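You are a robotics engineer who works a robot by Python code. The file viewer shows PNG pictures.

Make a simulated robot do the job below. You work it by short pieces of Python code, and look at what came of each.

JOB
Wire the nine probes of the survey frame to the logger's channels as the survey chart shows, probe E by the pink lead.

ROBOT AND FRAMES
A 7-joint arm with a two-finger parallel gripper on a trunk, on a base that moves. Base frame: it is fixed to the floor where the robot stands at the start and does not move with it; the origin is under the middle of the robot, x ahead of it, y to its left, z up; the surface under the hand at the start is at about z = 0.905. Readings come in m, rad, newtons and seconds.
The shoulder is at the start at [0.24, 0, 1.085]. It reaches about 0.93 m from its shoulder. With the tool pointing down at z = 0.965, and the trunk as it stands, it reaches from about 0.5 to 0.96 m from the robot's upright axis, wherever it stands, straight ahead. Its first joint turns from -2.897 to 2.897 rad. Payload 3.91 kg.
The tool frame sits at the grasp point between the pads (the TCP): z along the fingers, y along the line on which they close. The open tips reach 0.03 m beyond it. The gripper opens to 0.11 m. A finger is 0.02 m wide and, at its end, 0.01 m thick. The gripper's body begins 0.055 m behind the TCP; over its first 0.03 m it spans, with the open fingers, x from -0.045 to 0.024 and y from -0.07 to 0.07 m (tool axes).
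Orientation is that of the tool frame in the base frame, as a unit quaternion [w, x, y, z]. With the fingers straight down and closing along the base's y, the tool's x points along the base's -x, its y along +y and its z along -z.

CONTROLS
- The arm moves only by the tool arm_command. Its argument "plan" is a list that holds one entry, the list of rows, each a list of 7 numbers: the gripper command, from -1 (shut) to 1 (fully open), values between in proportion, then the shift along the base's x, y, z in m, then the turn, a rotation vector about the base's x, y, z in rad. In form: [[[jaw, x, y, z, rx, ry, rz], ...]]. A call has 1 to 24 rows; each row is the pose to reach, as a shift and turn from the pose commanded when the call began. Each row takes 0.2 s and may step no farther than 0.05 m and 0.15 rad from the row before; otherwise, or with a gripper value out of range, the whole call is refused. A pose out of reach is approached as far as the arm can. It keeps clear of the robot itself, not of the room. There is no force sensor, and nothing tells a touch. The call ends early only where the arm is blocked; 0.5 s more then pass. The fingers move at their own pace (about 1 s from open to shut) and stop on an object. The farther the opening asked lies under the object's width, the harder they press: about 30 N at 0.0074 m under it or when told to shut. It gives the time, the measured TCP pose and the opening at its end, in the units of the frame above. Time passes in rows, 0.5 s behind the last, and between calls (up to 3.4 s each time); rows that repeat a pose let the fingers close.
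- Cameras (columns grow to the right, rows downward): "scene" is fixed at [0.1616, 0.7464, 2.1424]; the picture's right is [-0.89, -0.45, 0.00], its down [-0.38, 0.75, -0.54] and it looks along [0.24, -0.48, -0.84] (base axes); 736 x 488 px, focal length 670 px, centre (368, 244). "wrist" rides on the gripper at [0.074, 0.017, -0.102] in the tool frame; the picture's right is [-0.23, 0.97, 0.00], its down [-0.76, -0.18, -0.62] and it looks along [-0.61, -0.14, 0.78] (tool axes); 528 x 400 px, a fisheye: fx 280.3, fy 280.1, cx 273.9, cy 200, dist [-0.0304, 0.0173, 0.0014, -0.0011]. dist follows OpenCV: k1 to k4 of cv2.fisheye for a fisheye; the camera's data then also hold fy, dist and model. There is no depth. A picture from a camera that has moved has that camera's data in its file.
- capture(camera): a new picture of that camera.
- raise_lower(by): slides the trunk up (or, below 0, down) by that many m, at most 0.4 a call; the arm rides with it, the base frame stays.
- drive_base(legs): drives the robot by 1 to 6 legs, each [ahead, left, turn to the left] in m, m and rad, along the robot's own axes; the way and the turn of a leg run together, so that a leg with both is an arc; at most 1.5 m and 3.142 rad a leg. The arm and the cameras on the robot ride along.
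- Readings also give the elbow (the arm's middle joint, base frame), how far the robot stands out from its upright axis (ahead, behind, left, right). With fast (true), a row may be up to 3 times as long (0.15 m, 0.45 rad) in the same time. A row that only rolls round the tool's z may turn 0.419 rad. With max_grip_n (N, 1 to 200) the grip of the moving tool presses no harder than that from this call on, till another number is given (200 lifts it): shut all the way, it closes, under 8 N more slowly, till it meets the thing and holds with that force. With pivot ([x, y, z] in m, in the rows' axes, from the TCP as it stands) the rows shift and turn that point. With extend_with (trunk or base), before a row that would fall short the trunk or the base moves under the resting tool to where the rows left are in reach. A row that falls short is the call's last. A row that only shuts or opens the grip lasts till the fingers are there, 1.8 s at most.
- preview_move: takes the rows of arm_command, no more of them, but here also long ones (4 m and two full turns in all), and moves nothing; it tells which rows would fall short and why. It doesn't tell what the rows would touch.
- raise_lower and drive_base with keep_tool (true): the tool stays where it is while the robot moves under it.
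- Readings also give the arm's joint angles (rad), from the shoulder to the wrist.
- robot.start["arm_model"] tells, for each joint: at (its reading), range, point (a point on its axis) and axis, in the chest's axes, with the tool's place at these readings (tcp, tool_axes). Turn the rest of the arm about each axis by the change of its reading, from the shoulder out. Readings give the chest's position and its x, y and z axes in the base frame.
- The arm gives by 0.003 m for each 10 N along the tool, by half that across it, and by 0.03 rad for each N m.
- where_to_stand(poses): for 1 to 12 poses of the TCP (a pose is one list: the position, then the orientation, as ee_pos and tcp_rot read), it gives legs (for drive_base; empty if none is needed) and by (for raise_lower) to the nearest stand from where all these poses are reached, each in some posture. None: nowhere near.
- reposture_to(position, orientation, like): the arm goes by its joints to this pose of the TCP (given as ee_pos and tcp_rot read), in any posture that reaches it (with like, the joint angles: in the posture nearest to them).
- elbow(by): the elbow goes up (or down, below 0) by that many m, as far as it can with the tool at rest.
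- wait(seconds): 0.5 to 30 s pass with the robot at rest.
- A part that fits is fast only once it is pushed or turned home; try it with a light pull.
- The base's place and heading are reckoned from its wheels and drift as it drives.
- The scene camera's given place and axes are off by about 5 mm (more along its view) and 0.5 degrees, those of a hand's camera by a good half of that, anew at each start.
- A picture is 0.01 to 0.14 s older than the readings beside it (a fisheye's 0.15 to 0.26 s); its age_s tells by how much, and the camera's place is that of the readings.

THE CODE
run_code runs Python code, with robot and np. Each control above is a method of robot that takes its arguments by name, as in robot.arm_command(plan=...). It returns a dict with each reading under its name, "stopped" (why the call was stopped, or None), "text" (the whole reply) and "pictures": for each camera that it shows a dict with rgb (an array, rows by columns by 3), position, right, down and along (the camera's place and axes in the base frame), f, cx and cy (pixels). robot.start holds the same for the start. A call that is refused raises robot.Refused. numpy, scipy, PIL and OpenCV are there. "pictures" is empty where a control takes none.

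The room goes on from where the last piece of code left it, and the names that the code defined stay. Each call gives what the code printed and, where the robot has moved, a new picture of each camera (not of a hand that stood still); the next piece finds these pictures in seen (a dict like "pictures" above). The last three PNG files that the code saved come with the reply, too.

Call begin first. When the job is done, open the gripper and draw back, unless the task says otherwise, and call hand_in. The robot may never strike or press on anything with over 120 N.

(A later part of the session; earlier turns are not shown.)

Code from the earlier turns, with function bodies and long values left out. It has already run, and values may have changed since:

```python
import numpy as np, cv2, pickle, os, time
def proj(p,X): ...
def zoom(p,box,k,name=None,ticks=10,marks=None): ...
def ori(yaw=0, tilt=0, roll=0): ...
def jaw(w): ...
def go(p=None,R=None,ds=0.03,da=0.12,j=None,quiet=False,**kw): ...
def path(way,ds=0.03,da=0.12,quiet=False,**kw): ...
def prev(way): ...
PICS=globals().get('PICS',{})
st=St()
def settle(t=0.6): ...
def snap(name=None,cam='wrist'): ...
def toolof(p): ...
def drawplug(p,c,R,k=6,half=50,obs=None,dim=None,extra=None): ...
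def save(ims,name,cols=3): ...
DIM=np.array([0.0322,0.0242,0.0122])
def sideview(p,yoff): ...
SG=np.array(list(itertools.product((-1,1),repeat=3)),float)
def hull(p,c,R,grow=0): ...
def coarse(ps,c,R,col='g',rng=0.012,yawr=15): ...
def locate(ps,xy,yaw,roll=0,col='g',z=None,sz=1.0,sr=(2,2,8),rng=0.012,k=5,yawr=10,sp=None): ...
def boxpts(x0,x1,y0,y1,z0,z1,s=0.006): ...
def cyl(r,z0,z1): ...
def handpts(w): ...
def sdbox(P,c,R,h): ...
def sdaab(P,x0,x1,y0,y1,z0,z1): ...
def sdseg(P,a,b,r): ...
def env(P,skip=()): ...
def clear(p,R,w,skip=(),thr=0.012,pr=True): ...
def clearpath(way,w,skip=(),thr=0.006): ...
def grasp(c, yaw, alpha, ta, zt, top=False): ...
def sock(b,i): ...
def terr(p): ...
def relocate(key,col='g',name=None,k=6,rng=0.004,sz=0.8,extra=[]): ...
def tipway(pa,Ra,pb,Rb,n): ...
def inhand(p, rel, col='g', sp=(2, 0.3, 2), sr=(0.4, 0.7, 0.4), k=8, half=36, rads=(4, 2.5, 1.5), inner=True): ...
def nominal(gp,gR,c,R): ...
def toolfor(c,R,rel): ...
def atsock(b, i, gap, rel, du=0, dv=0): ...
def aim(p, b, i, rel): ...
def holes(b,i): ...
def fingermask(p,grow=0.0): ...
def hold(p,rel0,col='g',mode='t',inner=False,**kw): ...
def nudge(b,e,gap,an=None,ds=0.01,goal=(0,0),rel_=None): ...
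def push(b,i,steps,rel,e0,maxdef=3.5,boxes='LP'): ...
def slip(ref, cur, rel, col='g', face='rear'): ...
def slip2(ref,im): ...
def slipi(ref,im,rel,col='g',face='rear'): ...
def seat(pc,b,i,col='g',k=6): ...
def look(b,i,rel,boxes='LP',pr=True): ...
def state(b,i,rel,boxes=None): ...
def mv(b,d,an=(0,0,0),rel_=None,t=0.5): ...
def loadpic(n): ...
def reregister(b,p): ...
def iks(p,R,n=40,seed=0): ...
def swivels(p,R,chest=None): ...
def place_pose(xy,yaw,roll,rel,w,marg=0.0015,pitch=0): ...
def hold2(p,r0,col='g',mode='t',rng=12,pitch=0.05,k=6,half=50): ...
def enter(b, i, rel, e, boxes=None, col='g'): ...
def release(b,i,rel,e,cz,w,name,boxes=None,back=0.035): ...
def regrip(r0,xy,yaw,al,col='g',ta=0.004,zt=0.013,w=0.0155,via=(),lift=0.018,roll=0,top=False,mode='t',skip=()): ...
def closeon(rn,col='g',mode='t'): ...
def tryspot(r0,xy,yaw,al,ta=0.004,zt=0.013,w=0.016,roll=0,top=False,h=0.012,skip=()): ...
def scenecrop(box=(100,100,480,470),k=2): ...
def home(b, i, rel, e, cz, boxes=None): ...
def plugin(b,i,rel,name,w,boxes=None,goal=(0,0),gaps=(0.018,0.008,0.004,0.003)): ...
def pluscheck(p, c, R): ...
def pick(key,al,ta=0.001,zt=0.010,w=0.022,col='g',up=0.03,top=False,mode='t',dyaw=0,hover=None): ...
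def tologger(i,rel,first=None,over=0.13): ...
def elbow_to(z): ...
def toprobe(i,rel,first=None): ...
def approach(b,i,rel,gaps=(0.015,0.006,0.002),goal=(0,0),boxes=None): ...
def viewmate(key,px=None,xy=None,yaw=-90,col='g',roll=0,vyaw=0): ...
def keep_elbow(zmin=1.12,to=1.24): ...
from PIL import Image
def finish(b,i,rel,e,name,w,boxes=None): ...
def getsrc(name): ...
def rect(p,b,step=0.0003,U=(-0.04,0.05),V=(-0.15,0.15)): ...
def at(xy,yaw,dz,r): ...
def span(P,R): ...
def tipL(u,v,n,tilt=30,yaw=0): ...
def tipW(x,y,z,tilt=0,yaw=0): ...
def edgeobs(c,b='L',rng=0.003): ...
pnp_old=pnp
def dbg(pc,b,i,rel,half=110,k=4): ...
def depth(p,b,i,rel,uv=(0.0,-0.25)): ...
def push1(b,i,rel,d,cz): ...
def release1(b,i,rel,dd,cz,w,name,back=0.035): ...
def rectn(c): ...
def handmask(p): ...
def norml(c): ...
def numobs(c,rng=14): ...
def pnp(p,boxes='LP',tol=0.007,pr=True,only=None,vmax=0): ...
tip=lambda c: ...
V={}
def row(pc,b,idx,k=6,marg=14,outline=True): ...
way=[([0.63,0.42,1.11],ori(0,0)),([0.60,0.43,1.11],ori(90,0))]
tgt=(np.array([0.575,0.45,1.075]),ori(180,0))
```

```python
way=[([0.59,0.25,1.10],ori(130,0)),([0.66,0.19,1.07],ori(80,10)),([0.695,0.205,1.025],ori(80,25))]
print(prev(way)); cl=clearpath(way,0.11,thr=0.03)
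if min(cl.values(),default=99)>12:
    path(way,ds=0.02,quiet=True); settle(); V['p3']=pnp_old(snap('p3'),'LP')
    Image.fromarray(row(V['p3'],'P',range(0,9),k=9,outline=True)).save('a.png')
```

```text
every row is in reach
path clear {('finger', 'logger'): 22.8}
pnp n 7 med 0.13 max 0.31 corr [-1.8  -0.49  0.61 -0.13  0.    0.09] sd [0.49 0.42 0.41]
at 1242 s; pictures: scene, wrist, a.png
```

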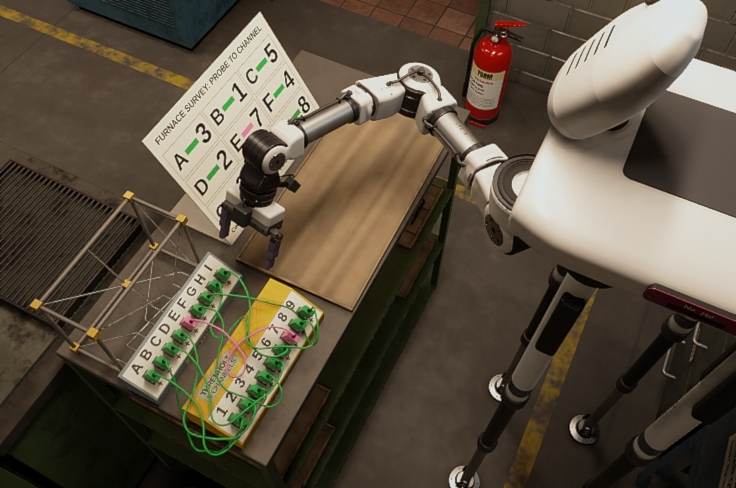

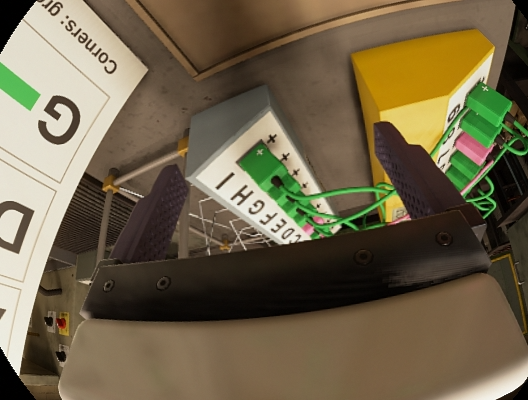

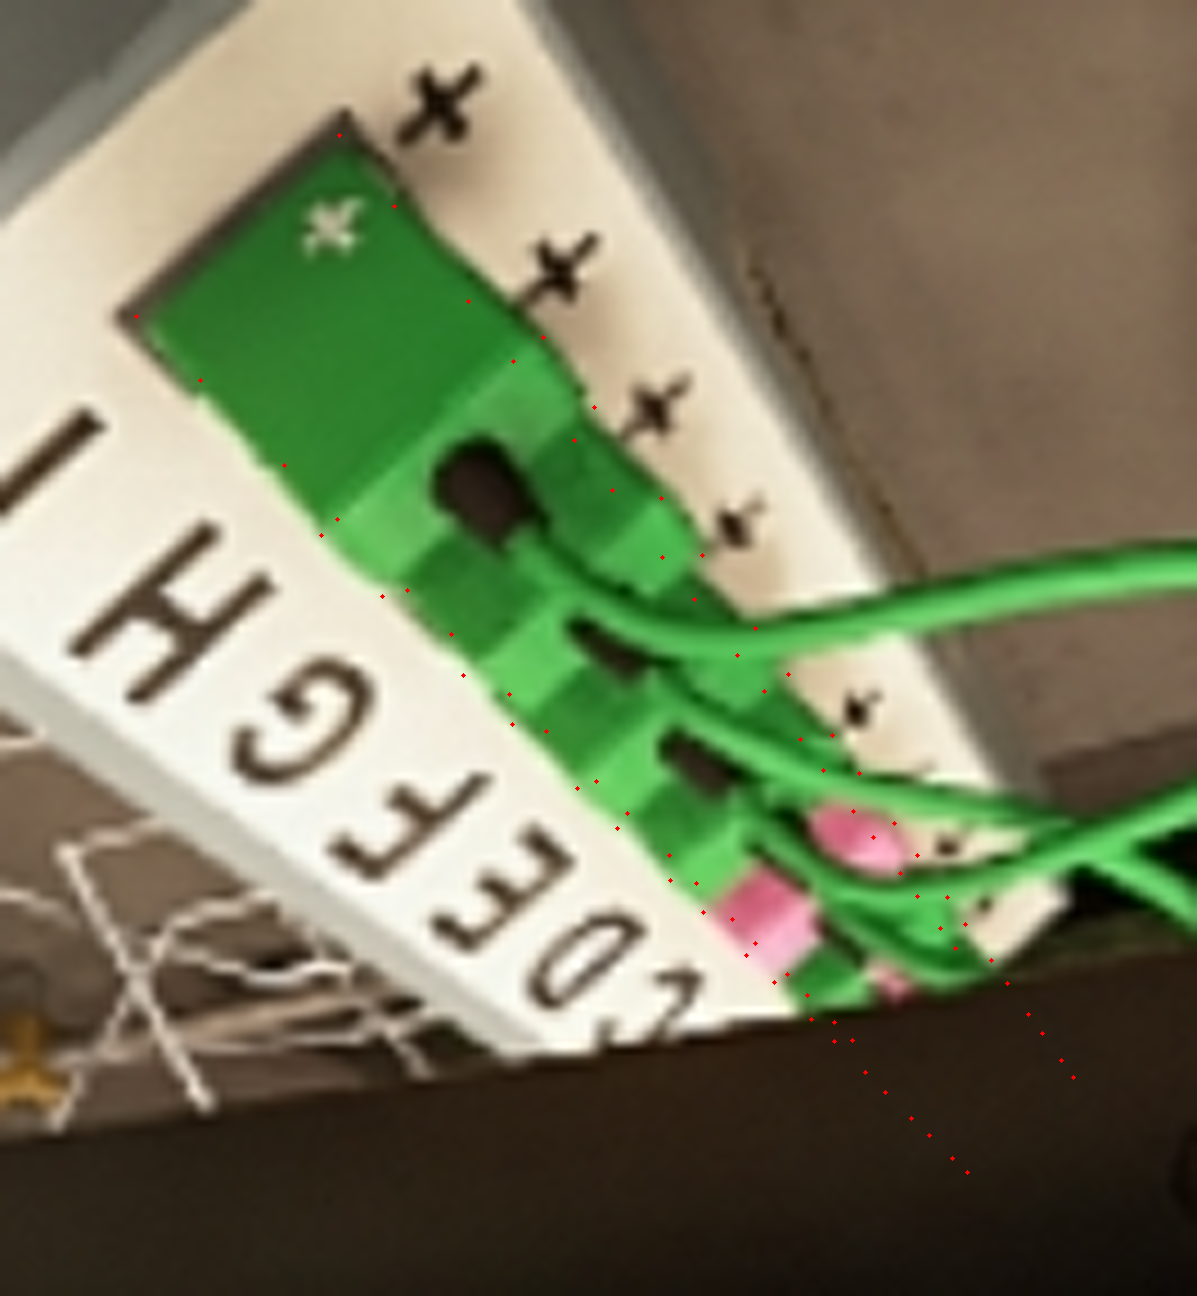

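```python
way=[([0.66,0.15,1.10],ori(60,10)),([0.56,-0.08,1.16],ori(0,0))]
print(prev(way)); clearpath(way,0.11,thr=0.02); st.j=1.0; path(way,ds=0.03); r=robot.wait(seconds=3); print(r['width'])
s=robot.capture(camera='scene')['pictures']['scene']
s0=robot.start['pictures']['scene']
Image.fromarray(zoom(s,(110,245,340,470),5)).save('a.png')
Image.fromarray(np.hstack([s0['rgb'],((s['rgb'].astype(int)+s0['rgb'])//2).astype(np.uint8)])).save('b.png')
Image.fromarray(zoom(s,(135,5,335,250),4)).save('c.png')
```

```text
every row is in reach
path clear {}
t 1244.8 p [ 0.5609 -0.0795  1.1604] perr [0.9 0.5 0.4] rerr [ 0.11 -0.   -0.46] w 0.11 q [ 1.43  1.94 -1.1   2.13  2.14 -1.74  0.85] elb [0.3044, -0.3257, 1.2886] stop None
0.11
at 1248 s; pictures: scene, wrist, a.png, b.png, c.png
```

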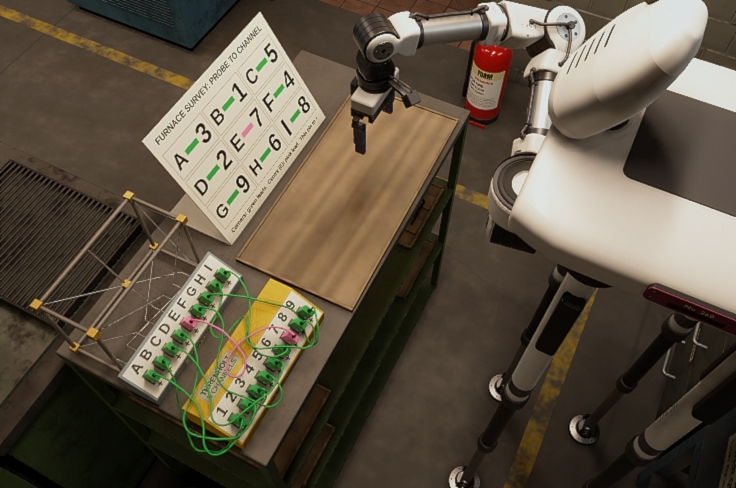

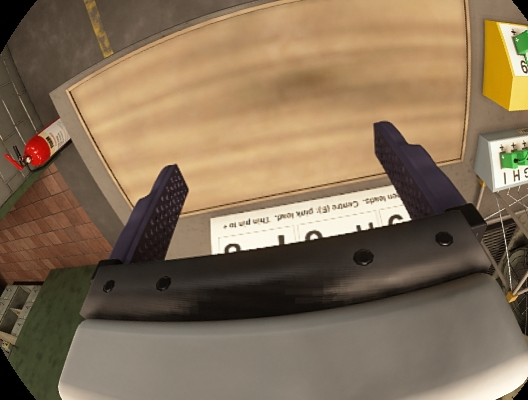

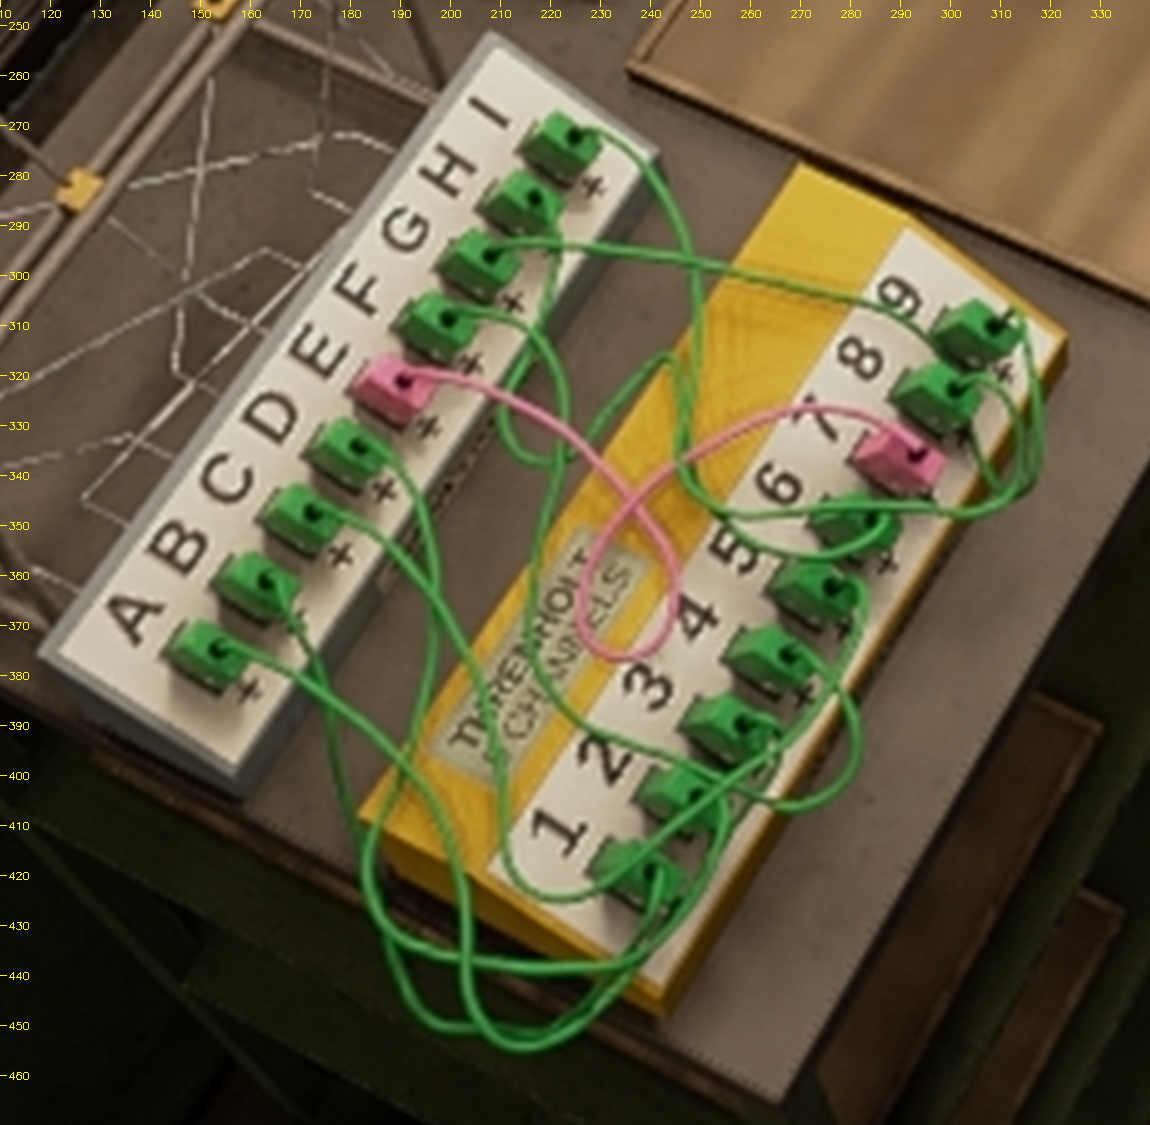

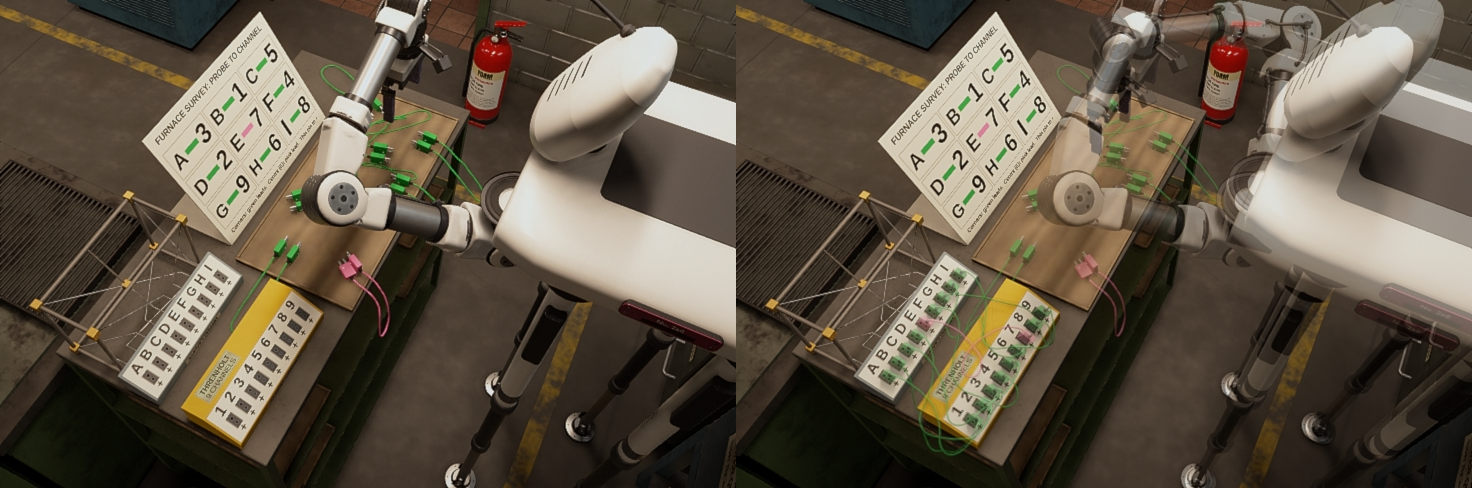

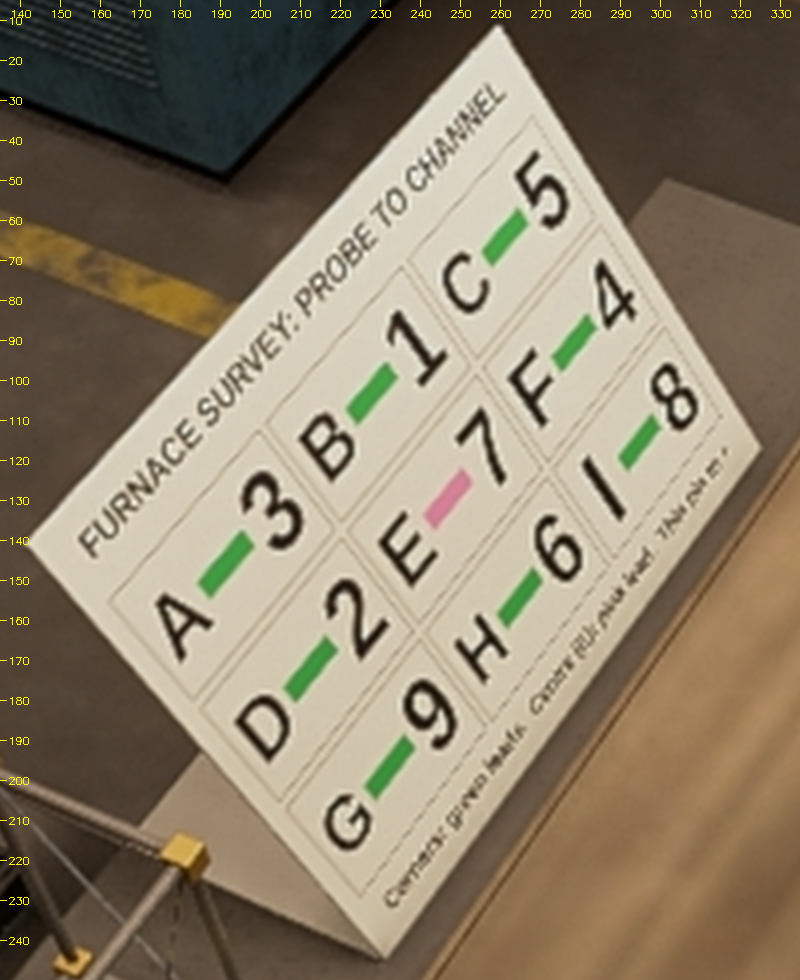

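Request:
hand_in()

```text
Handed in.
```

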